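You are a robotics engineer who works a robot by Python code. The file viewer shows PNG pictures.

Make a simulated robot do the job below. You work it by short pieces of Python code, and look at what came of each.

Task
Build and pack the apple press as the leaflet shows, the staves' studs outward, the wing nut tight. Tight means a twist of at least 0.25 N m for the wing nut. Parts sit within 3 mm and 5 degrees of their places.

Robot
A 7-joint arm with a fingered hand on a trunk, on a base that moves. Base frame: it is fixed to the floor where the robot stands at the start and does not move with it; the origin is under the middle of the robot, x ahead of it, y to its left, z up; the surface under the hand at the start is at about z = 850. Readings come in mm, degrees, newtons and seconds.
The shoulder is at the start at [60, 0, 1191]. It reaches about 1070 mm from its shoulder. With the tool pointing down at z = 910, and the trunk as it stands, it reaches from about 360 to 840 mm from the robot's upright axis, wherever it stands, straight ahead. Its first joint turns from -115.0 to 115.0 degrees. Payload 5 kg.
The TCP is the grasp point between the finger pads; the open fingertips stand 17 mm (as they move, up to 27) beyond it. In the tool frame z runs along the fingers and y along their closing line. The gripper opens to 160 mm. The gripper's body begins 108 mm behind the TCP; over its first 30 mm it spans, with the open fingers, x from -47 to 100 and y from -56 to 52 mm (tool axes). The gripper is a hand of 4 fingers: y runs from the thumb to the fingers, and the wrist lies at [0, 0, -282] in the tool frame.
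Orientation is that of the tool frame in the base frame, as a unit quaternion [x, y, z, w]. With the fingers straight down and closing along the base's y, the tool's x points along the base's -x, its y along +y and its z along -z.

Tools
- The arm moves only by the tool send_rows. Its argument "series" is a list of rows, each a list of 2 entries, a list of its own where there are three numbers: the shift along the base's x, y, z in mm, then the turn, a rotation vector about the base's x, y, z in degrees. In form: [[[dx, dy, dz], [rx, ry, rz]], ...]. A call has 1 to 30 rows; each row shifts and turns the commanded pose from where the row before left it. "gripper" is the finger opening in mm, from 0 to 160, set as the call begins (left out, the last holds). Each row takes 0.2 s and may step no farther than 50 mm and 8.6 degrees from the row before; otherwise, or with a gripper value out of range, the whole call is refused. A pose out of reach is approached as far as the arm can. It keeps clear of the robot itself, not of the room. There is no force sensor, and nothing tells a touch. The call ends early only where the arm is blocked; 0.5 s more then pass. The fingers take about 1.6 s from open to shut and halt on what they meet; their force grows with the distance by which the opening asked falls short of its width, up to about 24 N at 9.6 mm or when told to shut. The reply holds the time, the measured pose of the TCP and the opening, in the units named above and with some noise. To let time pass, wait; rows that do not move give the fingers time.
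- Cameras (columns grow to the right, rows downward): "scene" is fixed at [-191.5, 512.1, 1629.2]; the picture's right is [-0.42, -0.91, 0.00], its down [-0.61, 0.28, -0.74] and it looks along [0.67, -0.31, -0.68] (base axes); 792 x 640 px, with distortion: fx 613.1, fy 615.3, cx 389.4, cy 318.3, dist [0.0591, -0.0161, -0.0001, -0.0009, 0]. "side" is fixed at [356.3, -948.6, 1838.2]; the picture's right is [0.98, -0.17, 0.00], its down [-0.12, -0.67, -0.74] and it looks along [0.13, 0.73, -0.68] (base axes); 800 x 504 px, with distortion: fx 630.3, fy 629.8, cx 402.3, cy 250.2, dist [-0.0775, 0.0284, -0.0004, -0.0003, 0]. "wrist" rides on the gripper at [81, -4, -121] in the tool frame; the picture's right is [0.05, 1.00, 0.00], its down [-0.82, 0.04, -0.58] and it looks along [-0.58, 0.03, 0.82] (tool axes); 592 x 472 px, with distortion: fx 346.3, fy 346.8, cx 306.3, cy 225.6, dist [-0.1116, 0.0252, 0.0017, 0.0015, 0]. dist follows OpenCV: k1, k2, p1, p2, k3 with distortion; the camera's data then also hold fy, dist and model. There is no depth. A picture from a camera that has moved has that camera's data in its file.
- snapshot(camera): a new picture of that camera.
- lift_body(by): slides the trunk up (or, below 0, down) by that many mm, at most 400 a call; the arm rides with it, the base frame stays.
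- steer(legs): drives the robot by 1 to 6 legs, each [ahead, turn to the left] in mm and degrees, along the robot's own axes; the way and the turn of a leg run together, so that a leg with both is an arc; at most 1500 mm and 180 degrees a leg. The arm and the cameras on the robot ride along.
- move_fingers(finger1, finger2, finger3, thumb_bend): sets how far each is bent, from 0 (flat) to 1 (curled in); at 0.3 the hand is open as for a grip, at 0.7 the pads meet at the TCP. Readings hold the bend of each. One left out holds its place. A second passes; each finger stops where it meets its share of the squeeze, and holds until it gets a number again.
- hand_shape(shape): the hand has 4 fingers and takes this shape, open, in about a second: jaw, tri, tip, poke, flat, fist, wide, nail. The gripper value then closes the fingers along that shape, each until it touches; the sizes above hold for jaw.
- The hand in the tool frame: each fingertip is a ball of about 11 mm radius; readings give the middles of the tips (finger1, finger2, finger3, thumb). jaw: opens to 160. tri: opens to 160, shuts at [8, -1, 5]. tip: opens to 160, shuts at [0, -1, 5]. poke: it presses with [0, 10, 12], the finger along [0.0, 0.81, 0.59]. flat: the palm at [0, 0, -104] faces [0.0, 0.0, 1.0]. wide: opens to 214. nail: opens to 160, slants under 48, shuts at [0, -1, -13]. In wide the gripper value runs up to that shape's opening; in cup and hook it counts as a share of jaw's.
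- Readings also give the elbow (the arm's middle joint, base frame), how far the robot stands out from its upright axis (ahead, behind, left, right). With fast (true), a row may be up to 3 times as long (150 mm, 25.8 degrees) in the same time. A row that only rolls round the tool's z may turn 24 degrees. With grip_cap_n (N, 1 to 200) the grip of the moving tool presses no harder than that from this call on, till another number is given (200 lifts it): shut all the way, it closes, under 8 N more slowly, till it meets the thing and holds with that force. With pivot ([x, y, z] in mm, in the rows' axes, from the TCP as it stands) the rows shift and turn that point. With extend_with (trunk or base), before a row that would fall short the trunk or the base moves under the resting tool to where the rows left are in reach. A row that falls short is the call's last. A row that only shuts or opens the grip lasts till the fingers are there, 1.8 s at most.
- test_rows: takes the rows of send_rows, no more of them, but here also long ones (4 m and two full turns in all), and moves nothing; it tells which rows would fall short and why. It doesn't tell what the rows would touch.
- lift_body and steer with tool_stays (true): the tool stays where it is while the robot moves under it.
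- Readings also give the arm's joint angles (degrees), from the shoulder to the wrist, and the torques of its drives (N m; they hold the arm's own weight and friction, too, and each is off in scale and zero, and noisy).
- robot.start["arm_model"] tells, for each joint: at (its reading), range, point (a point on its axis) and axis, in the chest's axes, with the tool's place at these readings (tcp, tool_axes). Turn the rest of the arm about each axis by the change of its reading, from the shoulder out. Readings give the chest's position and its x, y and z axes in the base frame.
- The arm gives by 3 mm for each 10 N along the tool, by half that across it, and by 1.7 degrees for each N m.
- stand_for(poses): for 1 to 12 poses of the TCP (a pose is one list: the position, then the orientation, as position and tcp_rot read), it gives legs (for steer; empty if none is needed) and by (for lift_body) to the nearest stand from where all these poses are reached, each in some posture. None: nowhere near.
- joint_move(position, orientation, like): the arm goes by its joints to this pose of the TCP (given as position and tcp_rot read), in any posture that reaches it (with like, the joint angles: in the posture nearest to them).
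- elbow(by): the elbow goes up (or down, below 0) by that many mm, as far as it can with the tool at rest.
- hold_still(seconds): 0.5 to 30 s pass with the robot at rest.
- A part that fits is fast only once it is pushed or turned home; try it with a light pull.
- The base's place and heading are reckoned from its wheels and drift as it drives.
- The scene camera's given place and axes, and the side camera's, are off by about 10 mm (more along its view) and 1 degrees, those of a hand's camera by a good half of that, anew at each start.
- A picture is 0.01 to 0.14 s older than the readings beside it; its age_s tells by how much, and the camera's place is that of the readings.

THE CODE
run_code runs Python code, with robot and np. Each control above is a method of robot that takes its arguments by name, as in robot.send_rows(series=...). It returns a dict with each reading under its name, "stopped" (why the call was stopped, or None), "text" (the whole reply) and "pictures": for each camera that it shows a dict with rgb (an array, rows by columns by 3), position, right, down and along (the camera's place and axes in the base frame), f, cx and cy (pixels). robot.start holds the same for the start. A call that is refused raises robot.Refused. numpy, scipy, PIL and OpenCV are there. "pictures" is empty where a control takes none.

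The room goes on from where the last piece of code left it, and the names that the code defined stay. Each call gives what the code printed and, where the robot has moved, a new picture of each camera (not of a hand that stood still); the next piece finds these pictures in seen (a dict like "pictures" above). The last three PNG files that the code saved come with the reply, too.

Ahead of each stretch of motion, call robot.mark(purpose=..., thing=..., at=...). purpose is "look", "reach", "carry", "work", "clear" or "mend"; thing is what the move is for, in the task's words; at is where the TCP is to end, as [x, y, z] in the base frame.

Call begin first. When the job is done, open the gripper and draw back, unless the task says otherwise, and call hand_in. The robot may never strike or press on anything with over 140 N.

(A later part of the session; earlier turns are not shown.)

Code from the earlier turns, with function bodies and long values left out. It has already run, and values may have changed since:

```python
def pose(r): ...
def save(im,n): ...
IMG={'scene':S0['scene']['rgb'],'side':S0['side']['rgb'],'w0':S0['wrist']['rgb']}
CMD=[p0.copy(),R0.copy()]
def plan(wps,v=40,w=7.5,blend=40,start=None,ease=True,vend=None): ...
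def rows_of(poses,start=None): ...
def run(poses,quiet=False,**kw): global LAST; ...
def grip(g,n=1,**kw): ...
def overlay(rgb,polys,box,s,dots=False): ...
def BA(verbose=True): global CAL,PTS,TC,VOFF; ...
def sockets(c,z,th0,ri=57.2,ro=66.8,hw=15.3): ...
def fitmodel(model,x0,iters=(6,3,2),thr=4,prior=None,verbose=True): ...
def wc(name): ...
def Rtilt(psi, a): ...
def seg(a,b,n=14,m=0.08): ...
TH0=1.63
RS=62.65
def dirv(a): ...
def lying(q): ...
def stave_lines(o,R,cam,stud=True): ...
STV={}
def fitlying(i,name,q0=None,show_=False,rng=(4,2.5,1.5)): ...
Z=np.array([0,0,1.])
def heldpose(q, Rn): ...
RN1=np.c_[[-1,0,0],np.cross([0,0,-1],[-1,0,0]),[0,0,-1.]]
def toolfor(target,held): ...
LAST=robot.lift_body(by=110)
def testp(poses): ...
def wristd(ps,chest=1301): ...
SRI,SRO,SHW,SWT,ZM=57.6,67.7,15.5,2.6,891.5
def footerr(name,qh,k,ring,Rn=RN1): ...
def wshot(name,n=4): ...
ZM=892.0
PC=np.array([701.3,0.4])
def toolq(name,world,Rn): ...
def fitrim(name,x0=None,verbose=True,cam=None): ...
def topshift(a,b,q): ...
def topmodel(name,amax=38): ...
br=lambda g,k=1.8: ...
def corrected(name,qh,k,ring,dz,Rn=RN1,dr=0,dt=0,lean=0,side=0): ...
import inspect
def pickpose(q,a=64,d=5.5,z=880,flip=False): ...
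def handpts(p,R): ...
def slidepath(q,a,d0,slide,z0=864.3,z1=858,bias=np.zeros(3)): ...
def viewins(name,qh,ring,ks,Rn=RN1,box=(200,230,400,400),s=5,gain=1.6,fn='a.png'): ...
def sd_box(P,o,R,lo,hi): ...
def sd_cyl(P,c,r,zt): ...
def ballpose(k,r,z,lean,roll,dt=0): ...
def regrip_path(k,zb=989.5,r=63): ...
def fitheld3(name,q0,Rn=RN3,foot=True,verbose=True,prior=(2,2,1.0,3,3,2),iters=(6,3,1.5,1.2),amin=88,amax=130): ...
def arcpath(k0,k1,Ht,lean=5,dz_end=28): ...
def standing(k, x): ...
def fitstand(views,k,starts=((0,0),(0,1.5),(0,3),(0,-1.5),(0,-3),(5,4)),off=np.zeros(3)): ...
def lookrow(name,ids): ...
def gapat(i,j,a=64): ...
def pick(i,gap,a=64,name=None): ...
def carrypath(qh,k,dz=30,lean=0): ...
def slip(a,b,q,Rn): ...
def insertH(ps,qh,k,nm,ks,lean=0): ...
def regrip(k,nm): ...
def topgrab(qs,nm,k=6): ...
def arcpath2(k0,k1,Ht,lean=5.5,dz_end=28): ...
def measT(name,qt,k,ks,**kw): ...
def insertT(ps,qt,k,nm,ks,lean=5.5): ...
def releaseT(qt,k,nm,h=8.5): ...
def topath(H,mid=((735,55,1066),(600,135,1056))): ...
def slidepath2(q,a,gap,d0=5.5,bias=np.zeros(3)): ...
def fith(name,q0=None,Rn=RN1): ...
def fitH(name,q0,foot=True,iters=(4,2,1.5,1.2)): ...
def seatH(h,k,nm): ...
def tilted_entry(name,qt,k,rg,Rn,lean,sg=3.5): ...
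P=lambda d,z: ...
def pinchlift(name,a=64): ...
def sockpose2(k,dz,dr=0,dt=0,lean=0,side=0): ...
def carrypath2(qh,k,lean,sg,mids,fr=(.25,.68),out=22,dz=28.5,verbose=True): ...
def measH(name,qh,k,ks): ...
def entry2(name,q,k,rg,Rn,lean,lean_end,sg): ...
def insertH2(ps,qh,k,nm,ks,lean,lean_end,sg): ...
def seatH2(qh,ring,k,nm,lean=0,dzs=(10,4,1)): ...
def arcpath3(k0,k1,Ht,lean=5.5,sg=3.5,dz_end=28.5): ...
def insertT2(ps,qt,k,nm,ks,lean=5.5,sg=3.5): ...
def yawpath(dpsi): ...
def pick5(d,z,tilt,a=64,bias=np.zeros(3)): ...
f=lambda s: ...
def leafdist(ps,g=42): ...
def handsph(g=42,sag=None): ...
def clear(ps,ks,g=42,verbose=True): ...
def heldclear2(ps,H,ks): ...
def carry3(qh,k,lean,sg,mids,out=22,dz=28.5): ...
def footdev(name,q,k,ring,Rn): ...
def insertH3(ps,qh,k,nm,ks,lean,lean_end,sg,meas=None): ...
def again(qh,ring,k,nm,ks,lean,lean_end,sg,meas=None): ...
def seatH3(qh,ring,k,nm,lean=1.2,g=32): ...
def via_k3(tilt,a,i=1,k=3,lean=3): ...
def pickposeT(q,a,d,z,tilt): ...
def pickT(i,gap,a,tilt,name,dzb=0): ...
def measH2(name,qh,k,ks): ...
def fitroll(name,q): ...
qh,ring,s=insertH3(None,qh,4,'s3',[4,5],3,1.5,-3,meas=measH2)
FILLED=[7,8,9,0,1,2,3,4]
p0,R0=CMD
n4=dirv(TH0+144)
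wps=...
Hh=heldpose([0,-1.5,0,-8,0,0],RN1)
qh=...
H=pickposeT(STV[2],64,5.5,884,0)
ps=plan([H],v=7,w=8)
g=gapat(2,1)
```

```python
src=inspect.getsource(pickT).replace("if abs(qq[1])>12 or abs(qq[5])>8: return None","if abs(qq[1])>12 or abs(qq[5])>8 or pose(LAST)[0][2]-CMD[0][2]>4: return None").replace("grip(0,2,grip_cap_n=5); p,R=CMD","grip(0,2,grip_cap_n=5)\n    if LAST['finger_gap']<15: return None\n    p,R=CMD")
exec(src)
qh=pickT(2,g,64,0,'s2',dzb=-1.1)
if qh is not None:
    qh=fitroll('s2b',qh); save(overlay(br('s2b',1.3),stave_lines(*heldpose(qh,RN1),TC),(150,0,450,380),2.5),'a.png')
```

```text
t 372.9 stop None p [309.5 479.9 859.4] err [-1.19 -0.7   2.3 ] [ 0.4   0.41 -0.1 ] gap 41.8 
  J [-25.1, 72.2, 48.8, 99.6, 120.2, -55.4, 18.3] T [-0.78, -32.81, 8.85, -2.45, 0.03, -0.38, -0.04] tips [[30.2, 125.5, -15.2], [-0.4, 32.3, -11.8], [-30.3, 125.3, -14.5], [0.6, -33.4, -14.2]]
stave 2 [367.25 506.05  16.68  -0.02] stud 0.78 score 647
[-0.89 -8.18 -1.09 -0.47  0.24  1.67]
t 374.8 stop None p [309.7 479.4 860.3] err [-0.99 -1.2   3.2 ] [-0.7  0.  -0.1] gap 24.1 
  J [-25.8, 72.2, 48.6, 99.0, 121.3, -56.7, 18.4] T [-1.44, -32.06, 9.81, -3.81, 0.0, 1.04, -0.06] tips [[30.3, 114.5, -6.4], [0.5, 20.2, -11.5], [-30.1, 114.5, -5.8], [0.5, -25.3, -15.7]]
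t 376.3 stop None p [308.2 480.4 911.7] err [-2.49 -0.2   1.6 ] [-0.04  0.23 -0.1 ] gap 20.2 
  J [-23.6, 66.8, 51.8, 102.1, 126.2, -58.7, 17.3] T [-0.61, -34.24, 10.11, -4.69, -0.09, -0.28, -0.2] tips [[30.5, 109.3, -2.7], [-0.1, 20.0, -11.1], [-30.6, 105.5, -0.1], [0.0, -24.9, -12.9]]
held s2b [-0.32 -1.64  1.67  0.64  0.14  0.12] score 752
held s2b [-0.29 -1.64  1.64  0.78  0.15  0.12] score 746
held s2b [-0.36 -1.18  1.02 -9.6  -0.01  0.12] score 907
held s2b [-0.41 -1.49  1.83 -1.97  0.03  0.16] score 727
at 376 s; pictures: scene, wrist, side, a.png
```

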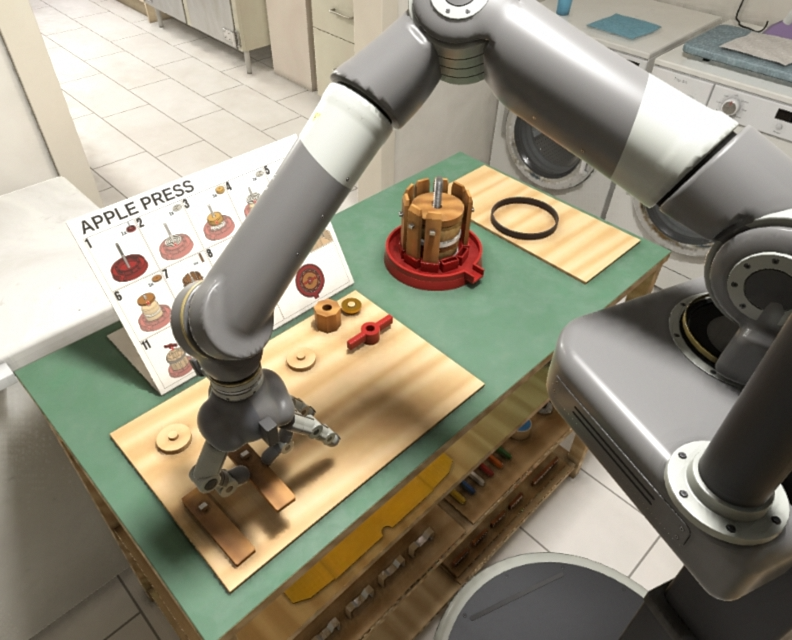

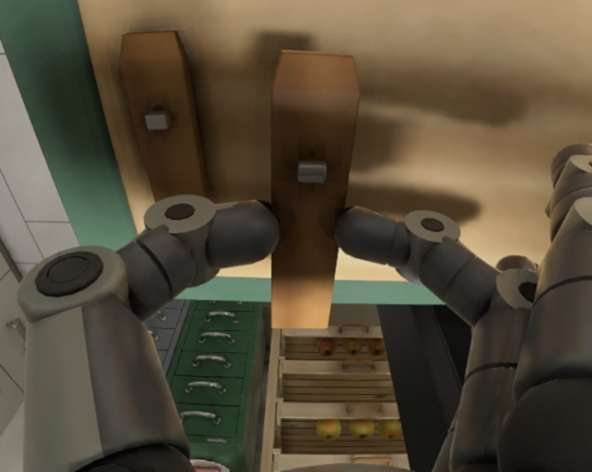

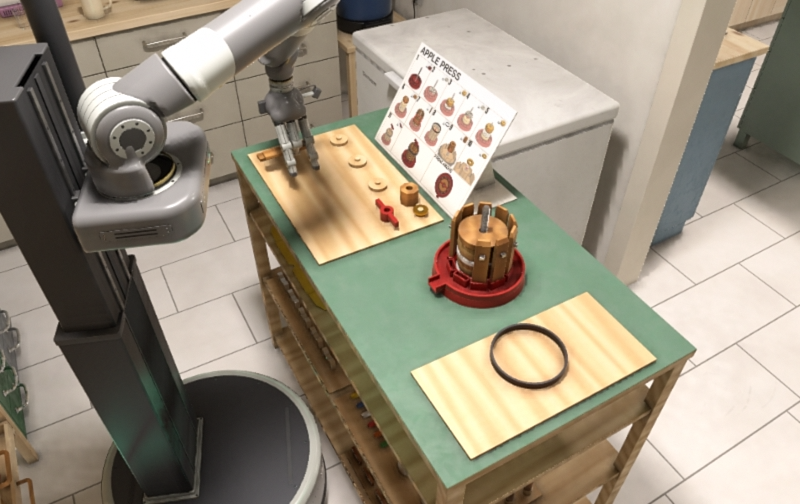

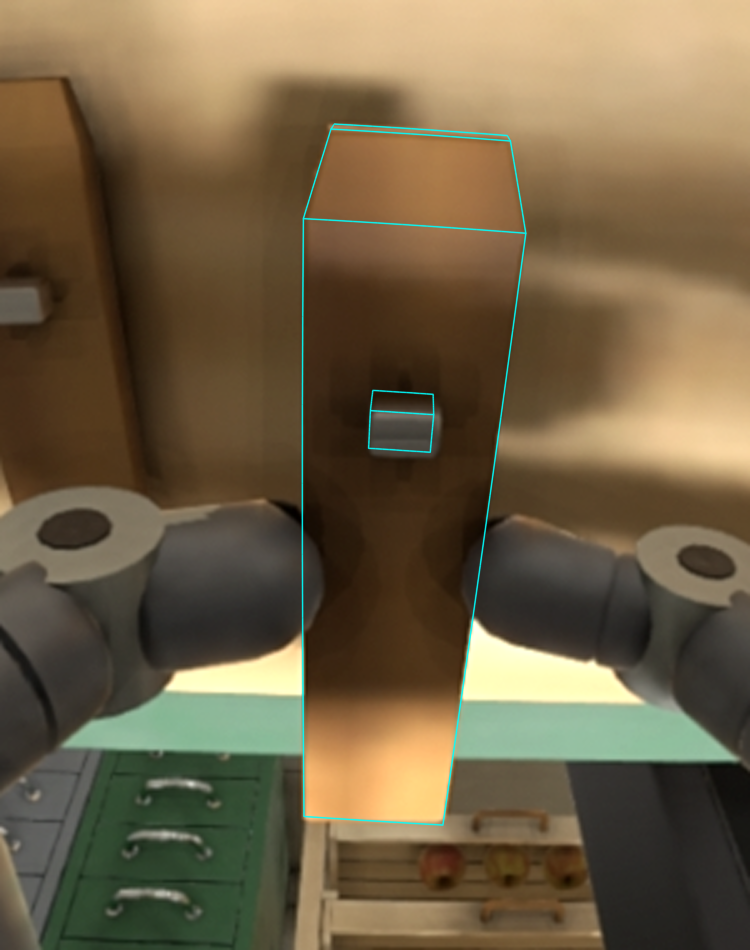

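```python
qh=np.array([-0.3,-1.64,1.65,0.6,0.15,0.12]); Hh=heldpose(qh,RN1)
T3=toolfor(sockpose2(5,.6,0,0,1.2,0),Hh); print('wrist',T3[0]-282*T3[1][:,2])
ps=carry3(qh,5,3,-3,[(420,320,970,-74,5),(540,130,990,-82,33),(592,32,983,-87,70)],out=24)
print(robot.test_rows(series=rows_of(ps+[T3]))['text']); cl=clear(ps+[T3],FILLED,g=22)
```

```text
wrist [353.67  -8.16 936.19]
21 323
every row is in reach
[('table', 34), ('table', 43), ('table', 54), ('table', 65), ('table', 75), ('table', 82), ('table', 81), ('table', 79), ('table', 77), ('nut', 74), ('nut', 72), ('table', 67), ('table', 60), ('table', 53), ('st4', 41), ('st4', 30), ('base', 25), ('base', 16), ('base', 14), ('base', 9), ('stack', 5)]
[('stack', 50.2, 56), ('st4', 44.1, 71), ('st4', 40.9, 72), ('st4', 33.2, 72), ('st4', 30.2, 70), ('st4', 18.6, 12), ('st4', 6.3, 12)]
leaflet 178
every row is in reach
fingertips at the last pose, as now bent (base frame): [[634.0, -113.0, 972.0], [624.0, -24.0, 942.0], [637.0, -110.0, 912.0], [620.0, 21.0, 942.0]]
[('table', 44.7, 36), ('table', 53.9, 36), ('table', 65.3, 36), ('table', 76.8, 36), ('nut', 71.8, 56), ('nut', 78.1, 56), ('nut', 84.2, 36), ('nut', 87.8, 36), ('nut', 95.0, 70), ('st4', 79.7, 44), ('st4', 57.1, 56), ('st4', 42.4, 56), ('st4', 42.2, 56), ('stack', 49.3, 56), ('stack', 50.2, 56), ('st4', 44.1, 71), ('st4', 41.1, 72), ('st4', 33.2, 72), ('st4', 30.0, 70), ('st4', 18.5, 12), ('st4', 6.1, 12), ('st4', 3.3, 12)]
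at 376 s; pictures: scene, wrist, side
```

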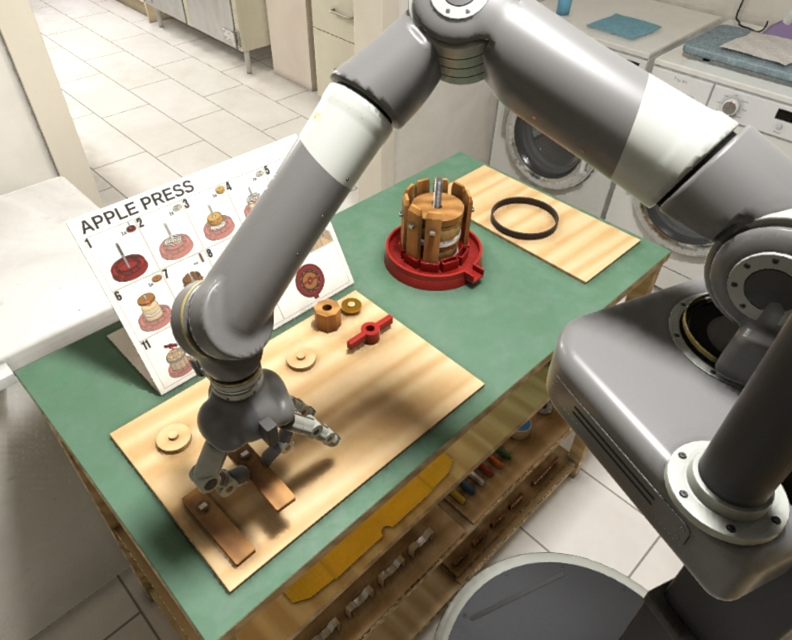

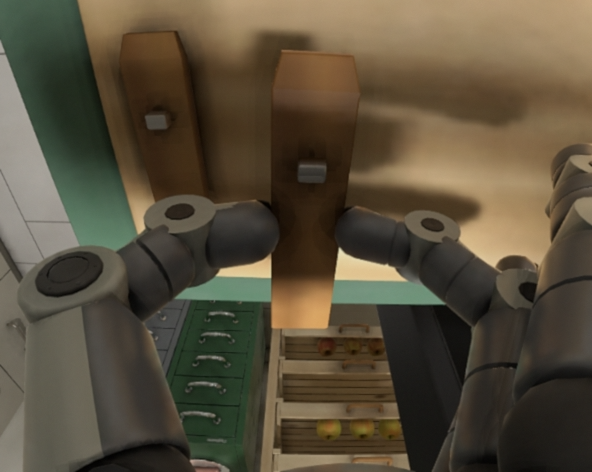

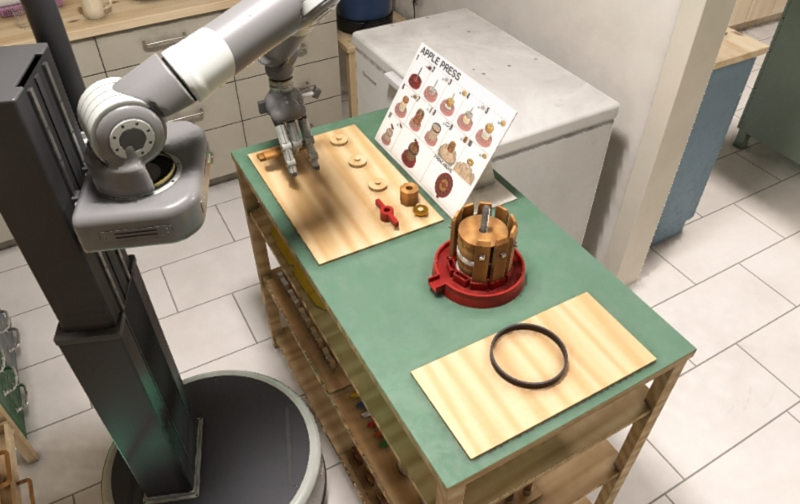

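```python
ps=carry3(qh,5,3,-3,[(425,320,968,-74,5),(550,135,984,-82,33),(596,34,980,-87,70)],out=24)
qh,ring,s=insertH3(ps,qh,5,'s2',[5,6],3,1.5,-3)
```

```text
21 332
every row is in reach
[('table', 34), ('table', 42), ('table', 53), ('table', 63), ('table', 73), ('table', 80), ('table', 78), ('table', 75), ('table', 72), ('nut', 66), ('nut', 63), ('table', 62), ('table', 55), ('table', 48), ('st4', 36), ('st4', 25), ('base', 22), ('base', 14), ('base', 13), ('base', 9), ('stack', 5)]
[('stack', 42.9, 56), ('st4', 39.7, 71), ('st4', 37.6, 71), ('st4', 31.5, 72), ('st4', 29.6, 70), ('st4', 18.6, 12), ('st4', 6.3, 12)]
leaflet 178
t 381.0 stop None p [633.5  -7.4 969.3] err [-0.25 -1.57  0.36] [-0.02 -0.12 -0.06] gap 18.9 
  J [45.8, 90.9, 30.4, 121.2, -2.5, -116.5, 88.6] T [-0.76, -28.88, 8.72, 4.15, -0.96, -2.29, -0.25] tips [[29.8, 105.4, 1.4], [-0.1, 18.9, -11.4], [-29.5, 102.5, 2.5], [-0.8, -24.6, -13.5]]
held3 s2c [-0.16 -1.43  1.67  0.34  1.72 -0.04] n 87 med 0.24
fit [704.21  -0.19 889.36] n 47 med 0.19
foot: radial 0.51 tangent 0.25 above mouth 9.64 | lean out 4.64 side -2.83 yaw -0.32
ring fit doubtful
at 381 s; pictures: scene, wrist, side, a.png
```

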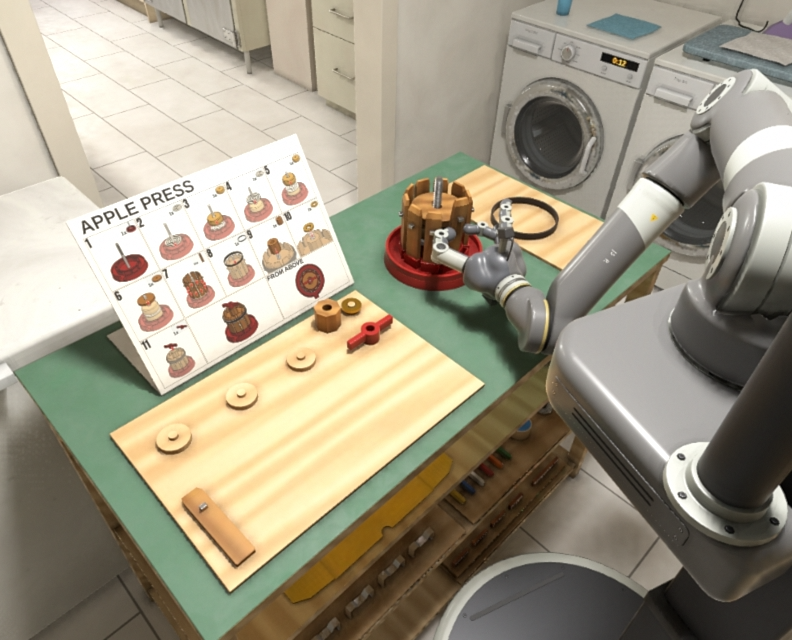

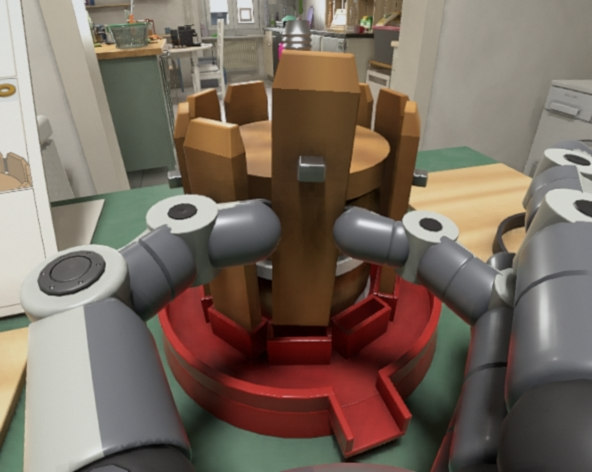

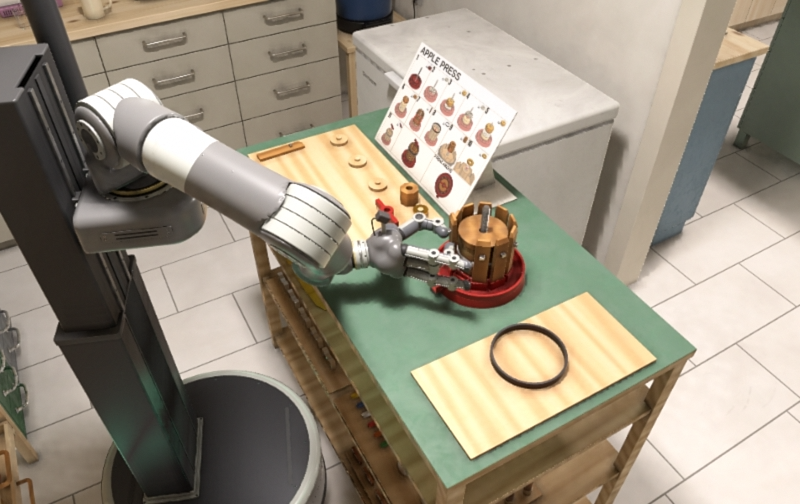

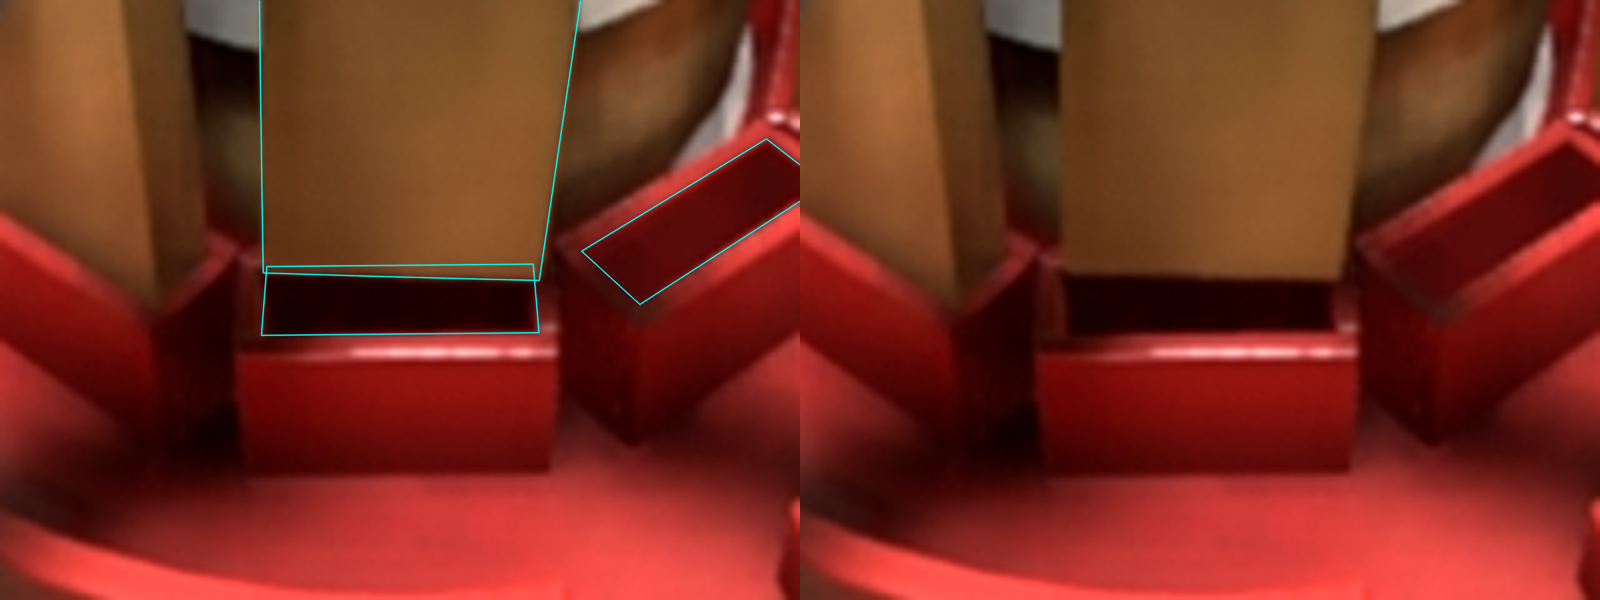

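```python
RING0=np.array([701.5,0.3,892.0])
def fitring2(name,ks,k,outer=()):
    c=wc(name); rgb=IMG[name]; tgt=np.array([*PC,ZM])+RS*dirv(TH0+36*k); ray=tgt-c.t; ray/=np.linalg.norm(ray); e1=np.cross(ray,Z); e1/=np.linalg.norm(e1); e2=np.cross(ray,e1)
    X=lambda y:RING0+y[0]*e1+y[1]*e2
    def f(y):
        x=X(y); S=sockets(x[:2],x[2],TH0,SRI,SRO,SHW); out=[]
        for j in ks:
            for i in range(4):
                if i==0 and j==k: continue
                if j==k and i%2: out.append((rgb,c,seg(S[j][i],S[j][i+1],8,.1)[(slice(4,8) if i==1 else slice(0,4))],'edge'))
                else: out.append((rgb,c,seg(S[j][i],S[j][i+1],10 if i%2==0 else 4,.15),'edge'))
        return out
    y=fitmodel(f,[0,0],iters=(2.5,1.5,1.2),thr=2,prior=[1.5,1.5],verbose=False); print('ring2',X(y)); return X(y)
ring=fitring2('s2c',[5,6],5); rim=fitrim('s2c')
qa=fith('s2c',[-0.3,-1.64,1.65,0.6,0.15,0.12]); qb=fitH('s2c',qa); footerr('s2c',qa,5,ring); footerr('s2c',qb,5,ring)
viewins('s2c',qb,ring,[5,6],box=(240,40,400,380),s=3)
```

```text
ring2 [701.7    0.36 892.18]
rim [701.94   0.   891.75] n 14 med 0.07
held s2c [-0.26 -1.39  2.25  0.58  1.28  0.01] score 796
held s2c [-0.23 -1.4   2.05  0.69  1.43  0.  ] score 802
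held3 s2c [-0.17 -1.42  1.71  0.35  1.7  -0.04] n 89 med 0.21
foot: radial -2.00 tangent 0.84 above mouth 6.74 | lean out 4.36 side -2.87 yaw 0.04
foot: radial -1.99 tangent 0.88 above mouth 6.81 | lean out 4.63 side -2.83 yaw -0.30
at 381 s; pictures: a.png
```

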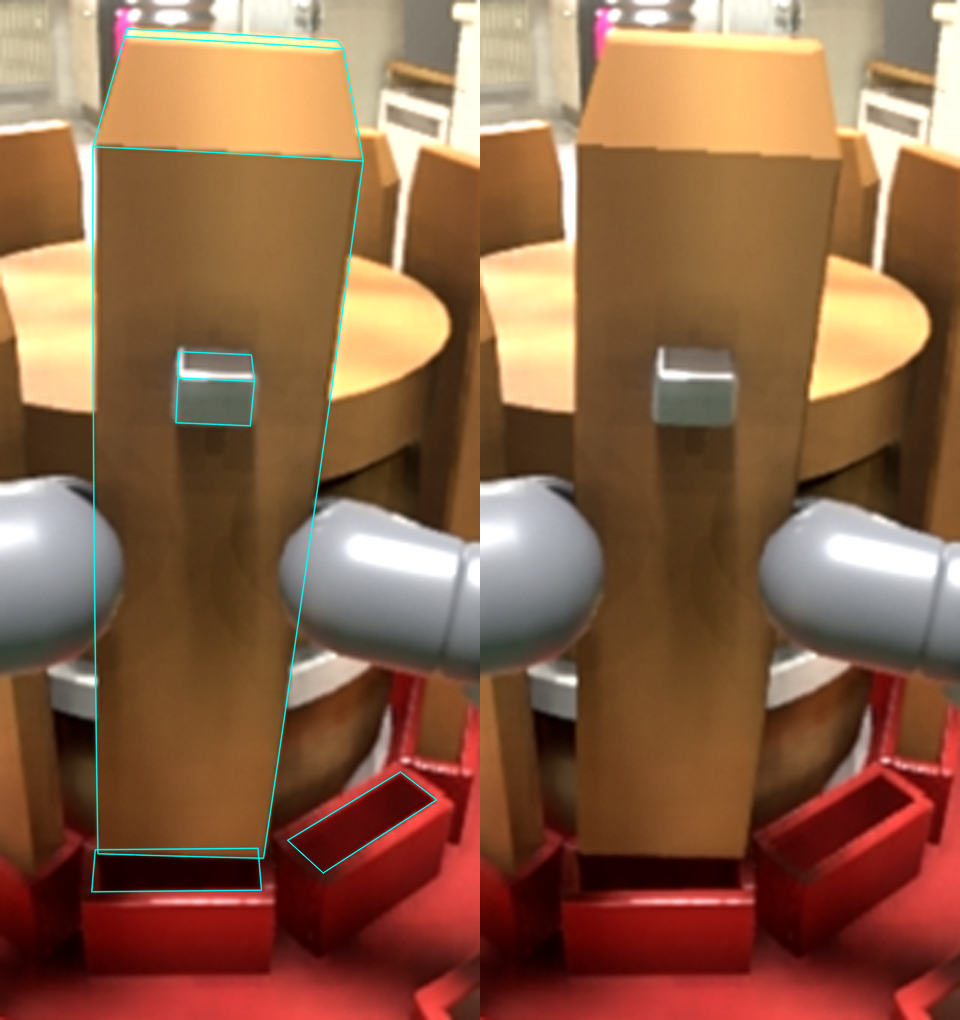

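```python
def measH3(name,qh,k,ks):
    qh=fitH(name,qh); ring=fitring2(name,ks,k); footerr(name,qh,k,ring); return qh,ring
qh,ring,s=insertH3(None,qb,5,'s2',[5,6],3,1.5,-3,meas=measH3)
```

```text
held3 s2c [-0.18 -1.44  1.73  0.35  1.68 -0.01] n 87 med 0.21
ring2 [701.71   0.37 892.18]
foot: radial -1.99 tangent 0.83 above mouth 6.80 | lean out 4.61 side -2.86 yaw -0.31
held3 s2d [-0.19 -1.45  1.82  0.24  1.7   0.  ] n 91 med 0.21
ring2 [702.14  -0.24 892.52]
foot: radial 0.35 tangent -1.06 above mouth 2.85 | lean out 2.96 side -3.12 yaw 0.18
t 383.3 stop None p [634.   -3.5 956.8] err [-1.63 -0.73  0.7 ] [ 0.25 -0.03 -0.07] gap 18.9 
  J [43.9, 90.1, 29.7, 121.0, 0.1, -115.2, 87.3] T [-0.96, -29.09, 8.51, 4.65, -0.91, -2.19, -0.16] tips [[29.8, 105.4, 1.4], [-0.1, 18.9, -11.4], [-29.5, 102.5, 2.5], [-0.8, -24.6, -13.5]]
slip px: edges [0.   0.85] stud [0.  0.5]
foot: radial 0.47 tangent -1.26 above mouth -5.77 | lean out 1.94 side -0.96 yaw -0.37
at 383 s; pictures: scene, wrist, side, b.png, a.png
```

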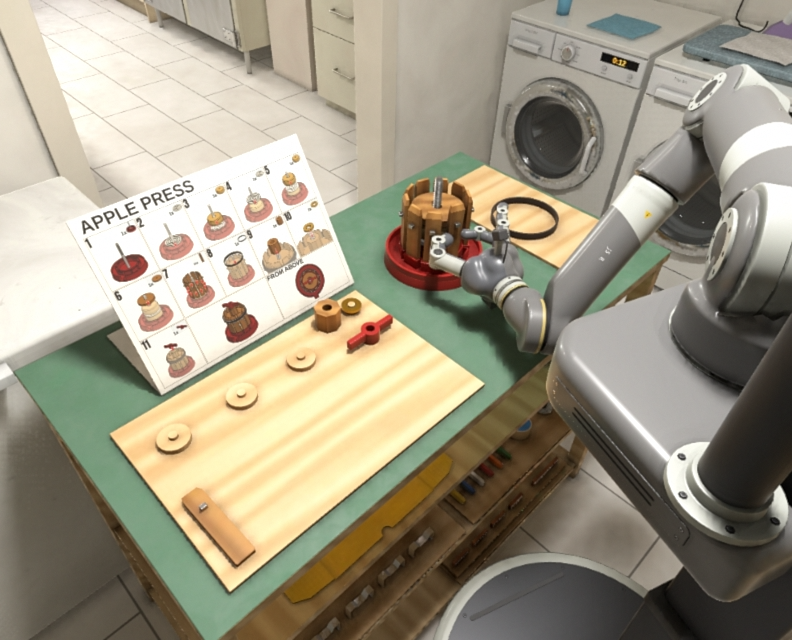

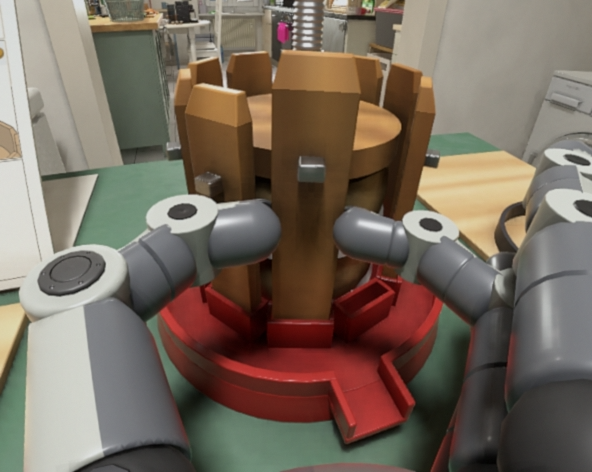

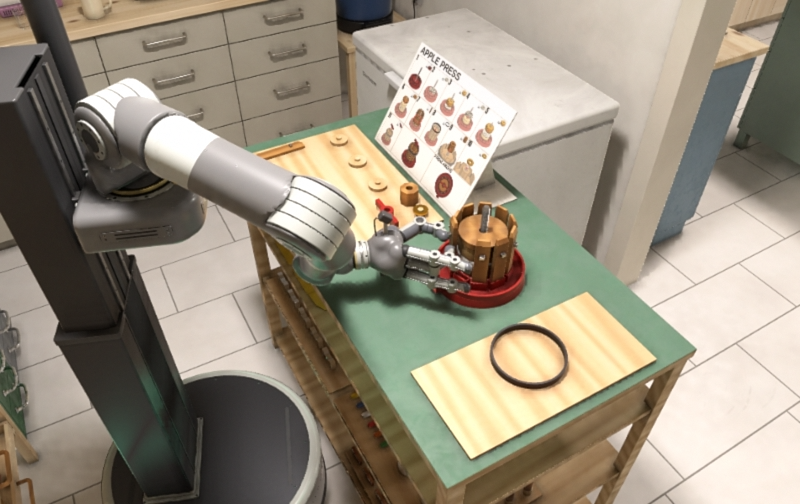

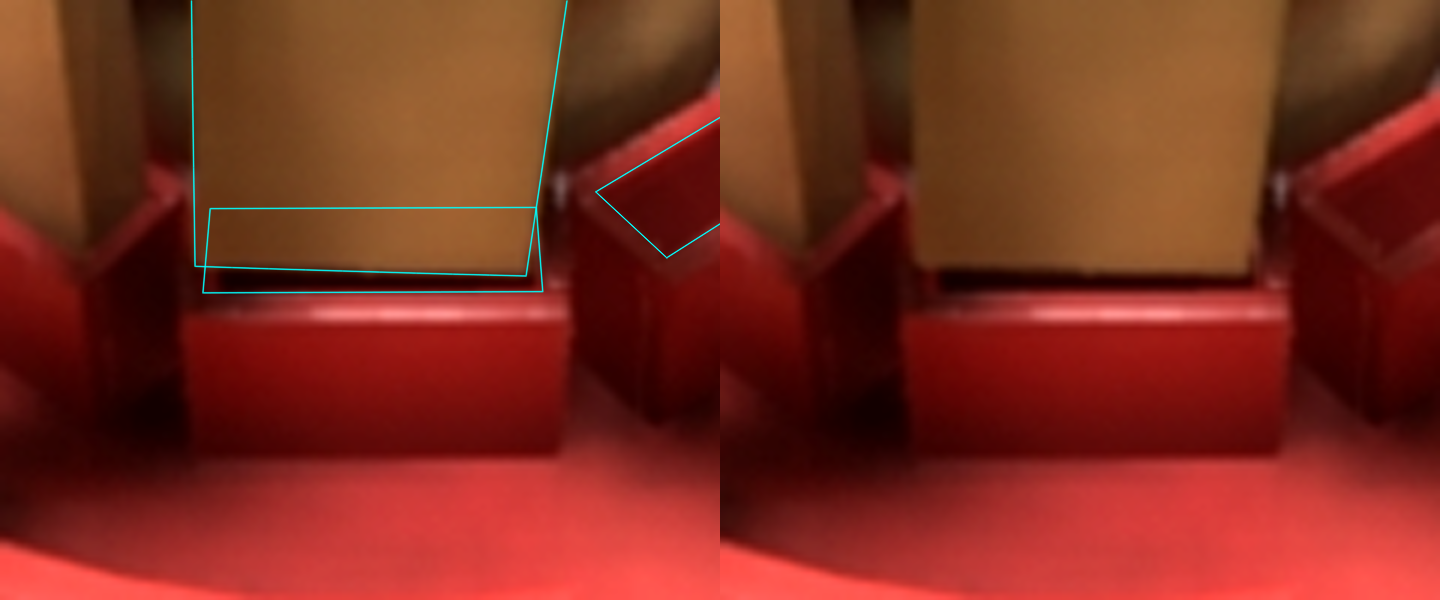

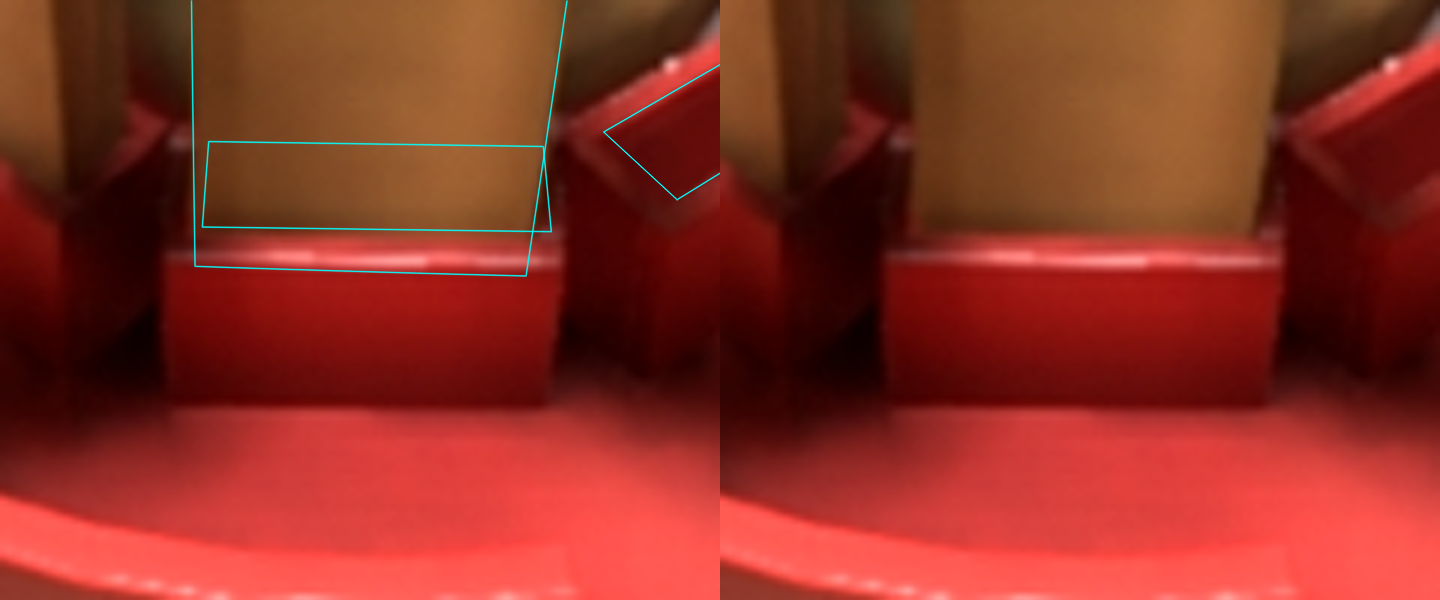

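```python
x=seatH3(qh,ring,5,'s2',lean=1.2,g=32); FILLED=[7,8,9,0,1,2,3,4,5]
STV[1]=fitlying(1,'s2b')
p0,R0=CMD; n5=dirv(TH0+180)
H=pickposeT(STV[1],64,0,884,0)
wps=[(p0+n5*26+Z*8,R0),(np.array([578,70,975.]),Rtilt(-86,-58)),(np.array([470,290,975.]),Rtilt(-78,-18)),(H[0]+[25,-35,48],H[1]),H]
ps=plan(wps,v=46,w=8.2,blend=22); print(len(ps),min(wristd(ps))); testp(ps); cl=clear(ps,FILLED); print(min(leafdist(ps)))
```

```text
t 384.2 stop None p [634.6  -3.1 942.8] err [-2.14 -1.77  1.51] [0.1  0.29 0.02] gap 18.9 
  J [43.2, 91.2, 29.1, 119.7, 0.2, -114.6, 86.6] T [-0.54, -29.2, 8.08, 4.22, -0.98, -2.36, -0.05] tips [[29.8, 105.4, 1.4], [-0.1, 18.9, -11.4], [-29.5, 102.5, 2.5], [-0.8, -24.6, -13.5]]
t 385.9 stop None p [634.5  -3.3 943. ] err [-2.24 -1.97  1.71] [ 0.02  0.29 -0.06] gap 31.8 
  J [43.2, 91.2, 29.1, 119.8, 0.3, -114.6, 86.5] T [-0.17, -29.21, 8.55, 3.87, -0.92, -2.24, -0.13] tips [[29.7, 119.8, -10.2], [-0.3, 25.4, -11.1], [-29.7, 124.1, -14.0], [0.2, -29.9, -14.3]]
socket 5 dz,lean,dr,dt,side [ 0.1   0.08 -0.11 -0.    0.04] score 757
stave 1 [344.71 573.32  21.23  -0.03] stud 0.8 score 755
20 330
every row is in reach
[('st5', 14.9, 71), ('st5', 21.2, 71), ('st5', 24.6, 71), ('st5', 35.3, 71), ('st5', 25.9, 56), ('st5', 28.0, 56), ('st5', 44.7, 56), ('st4', 69.2, 44), ('nut', 87.5, 36), ('nut', 74.4, 36), ('nut', 72.0, 36), ('nut', 72.6, 36), ('nut', 76.1, 56), ('table', 81.1, 36), ('table', 75.8, 36), ('table', 70.4, 36), ('table', 64.9, 36), ('table', 46.5, 36), ('table', 24.8, 36), ('table', 14.0, 36)]
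165
at 386 s; pictures: scene, wrist, side, a.png
```

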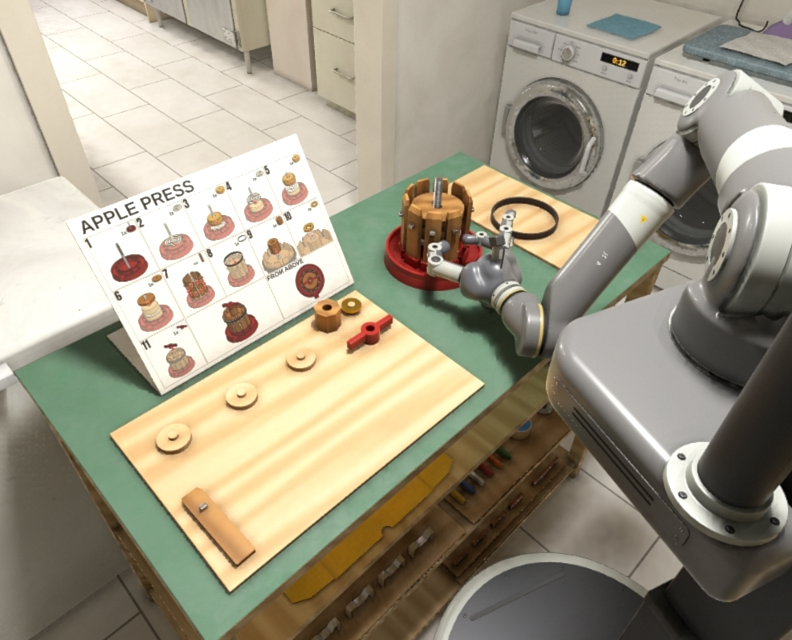

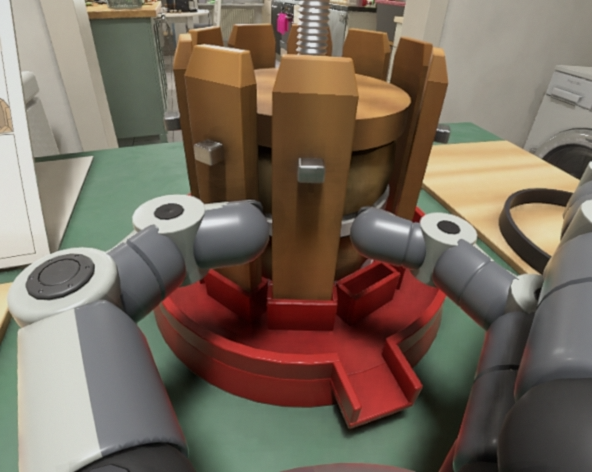

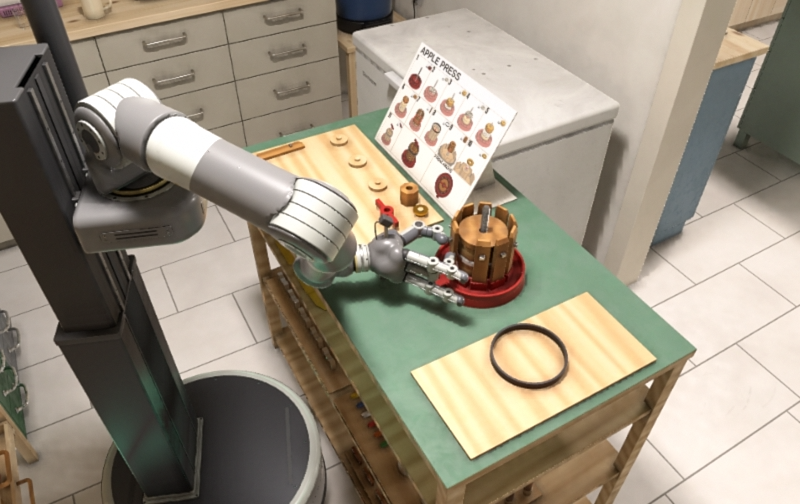

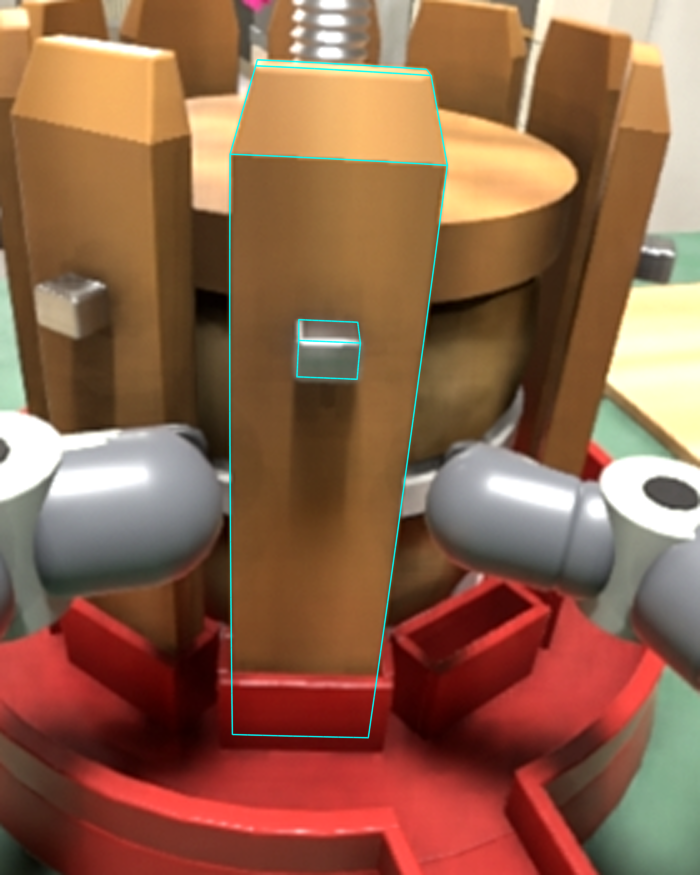

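```python
robot.mark(purpose='reach',thing='stave',at=H[0].tolist())
run(ps,gripper=42); wshot('s1h'); lookrow('s1h',[1]); print(toolq('s1h',lying(STV[1]),RN1))
err=pose(LAST)[0]-CMD[0]; b=-err*[0.6,0.6,0]
ps=[(pickpose(STV[1],64,2,z)[0]+b,pickpose(STV[1],64,2,z)[1]) for z in (874,864,859,857.3)]
robot.mark(purpose='reach',thing='stave',at=ps[-1][0].tolist())
run(ps); grip(0,2,grip_cap_n=5)
if LAST['finger_gap']>15:
    p,R=CMD; p=p.copy(); robot.mark(purpose='carry',thing='stave',at=(p+Z*53).tolist())
    run([(p+Z*h,R) for h in (2,7,17,33,53)]); wshot('s1b'); qh=fith('s1b')
    save(overlay(br('s1b',1.3),stave_lines(*heldpose(qh,RN1),TC),(150,0,450,380),2.5),'b.png')
```

```text
t 390.6 stop None p [283.1 548.5 885.1] err [-1.95 -1.65  1.1 ] [ 0.09  0.13 -0.13] gap 40.4 
  J [-28.9, 78.6, 59.0, 90.1, 122.5, -69.9, 20.4] T [-0.13, -37.59, 12.54, -2.81, -0.06, -0.07, 0.0] tips [[29.4, 125.4, -14.7], [0.4, 31.2, -12.3], [-30.8, 123.0, -12.8], [0.0, -33.5, -14.0]]
stave 1 [344.19 573.15  21.38  -0.03] stud 0.8 score 733
[ 1.88 -0.51 23.88 -0.12  0.09 -0.29]
t 391.7 stop None p [286.3 548.2 857.6] err [-0.2  -0.74  0.3 ] [ 0.09  0.13 -0.29] gap 40.4 
  J [-29.2, 82.0, 58.3, 88.5, 119.4, -68.9, 20.3] T [-0.3, -37.84, 12.38, -2.0, -0.05, -0.02, -0.06] tips [[29.4, 125.4, -14.7], [0.4, 31.2, -12.3], [-30.8, 123.0, -12.8], [0.0, -33.5, -14.0]]
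t 393.4 stop None p [286.2 547.4 860.5] err [-0.3  -1.54  3.2 ] [-0.34 -0.06 -0.29] gap 24.6 
  J [-29.6, 81.7, 58.3, 88.2, 120.1, -69.7, 20.4] T [-1.17, -34.53, 10.88, -2.85, -0.13, 0.82, -0.08] tips [[30.1, 113.9, -6.2], [-0.1, 19.4, -13.4], [-29.4, 115.3, -6.8], [0.6, -25.8, -14.2]]
t 394.9 stop None p [286.  548.3 911. ] err [-0.5  -0.64  0.7 ] [ 0.32  0.18 -0.29] gap 20.6 
  J [-27.9, 76.4, 60.5, 91.3, 124.6, -71.5, 20.5] T [-1.46, -36.34, 12.61, -3.6, 0.05, -0.2, -0.12] tips [[29.6, 100.1, 1.8], [-0.3, 19.6, -11.1], [-29.4, 101.0, 1.3], [-0.6, -25.3, -14.3]]
held s1b [ 0.38 -1.74  1.14  1.77 -0.01 -0.14] score 758
held s1b [ 0.36 -1.75  1.17  1.9  -0.03 -0.15] score 739
at 395 s; pictures: scene, wrist, side, a.png, b.png
```

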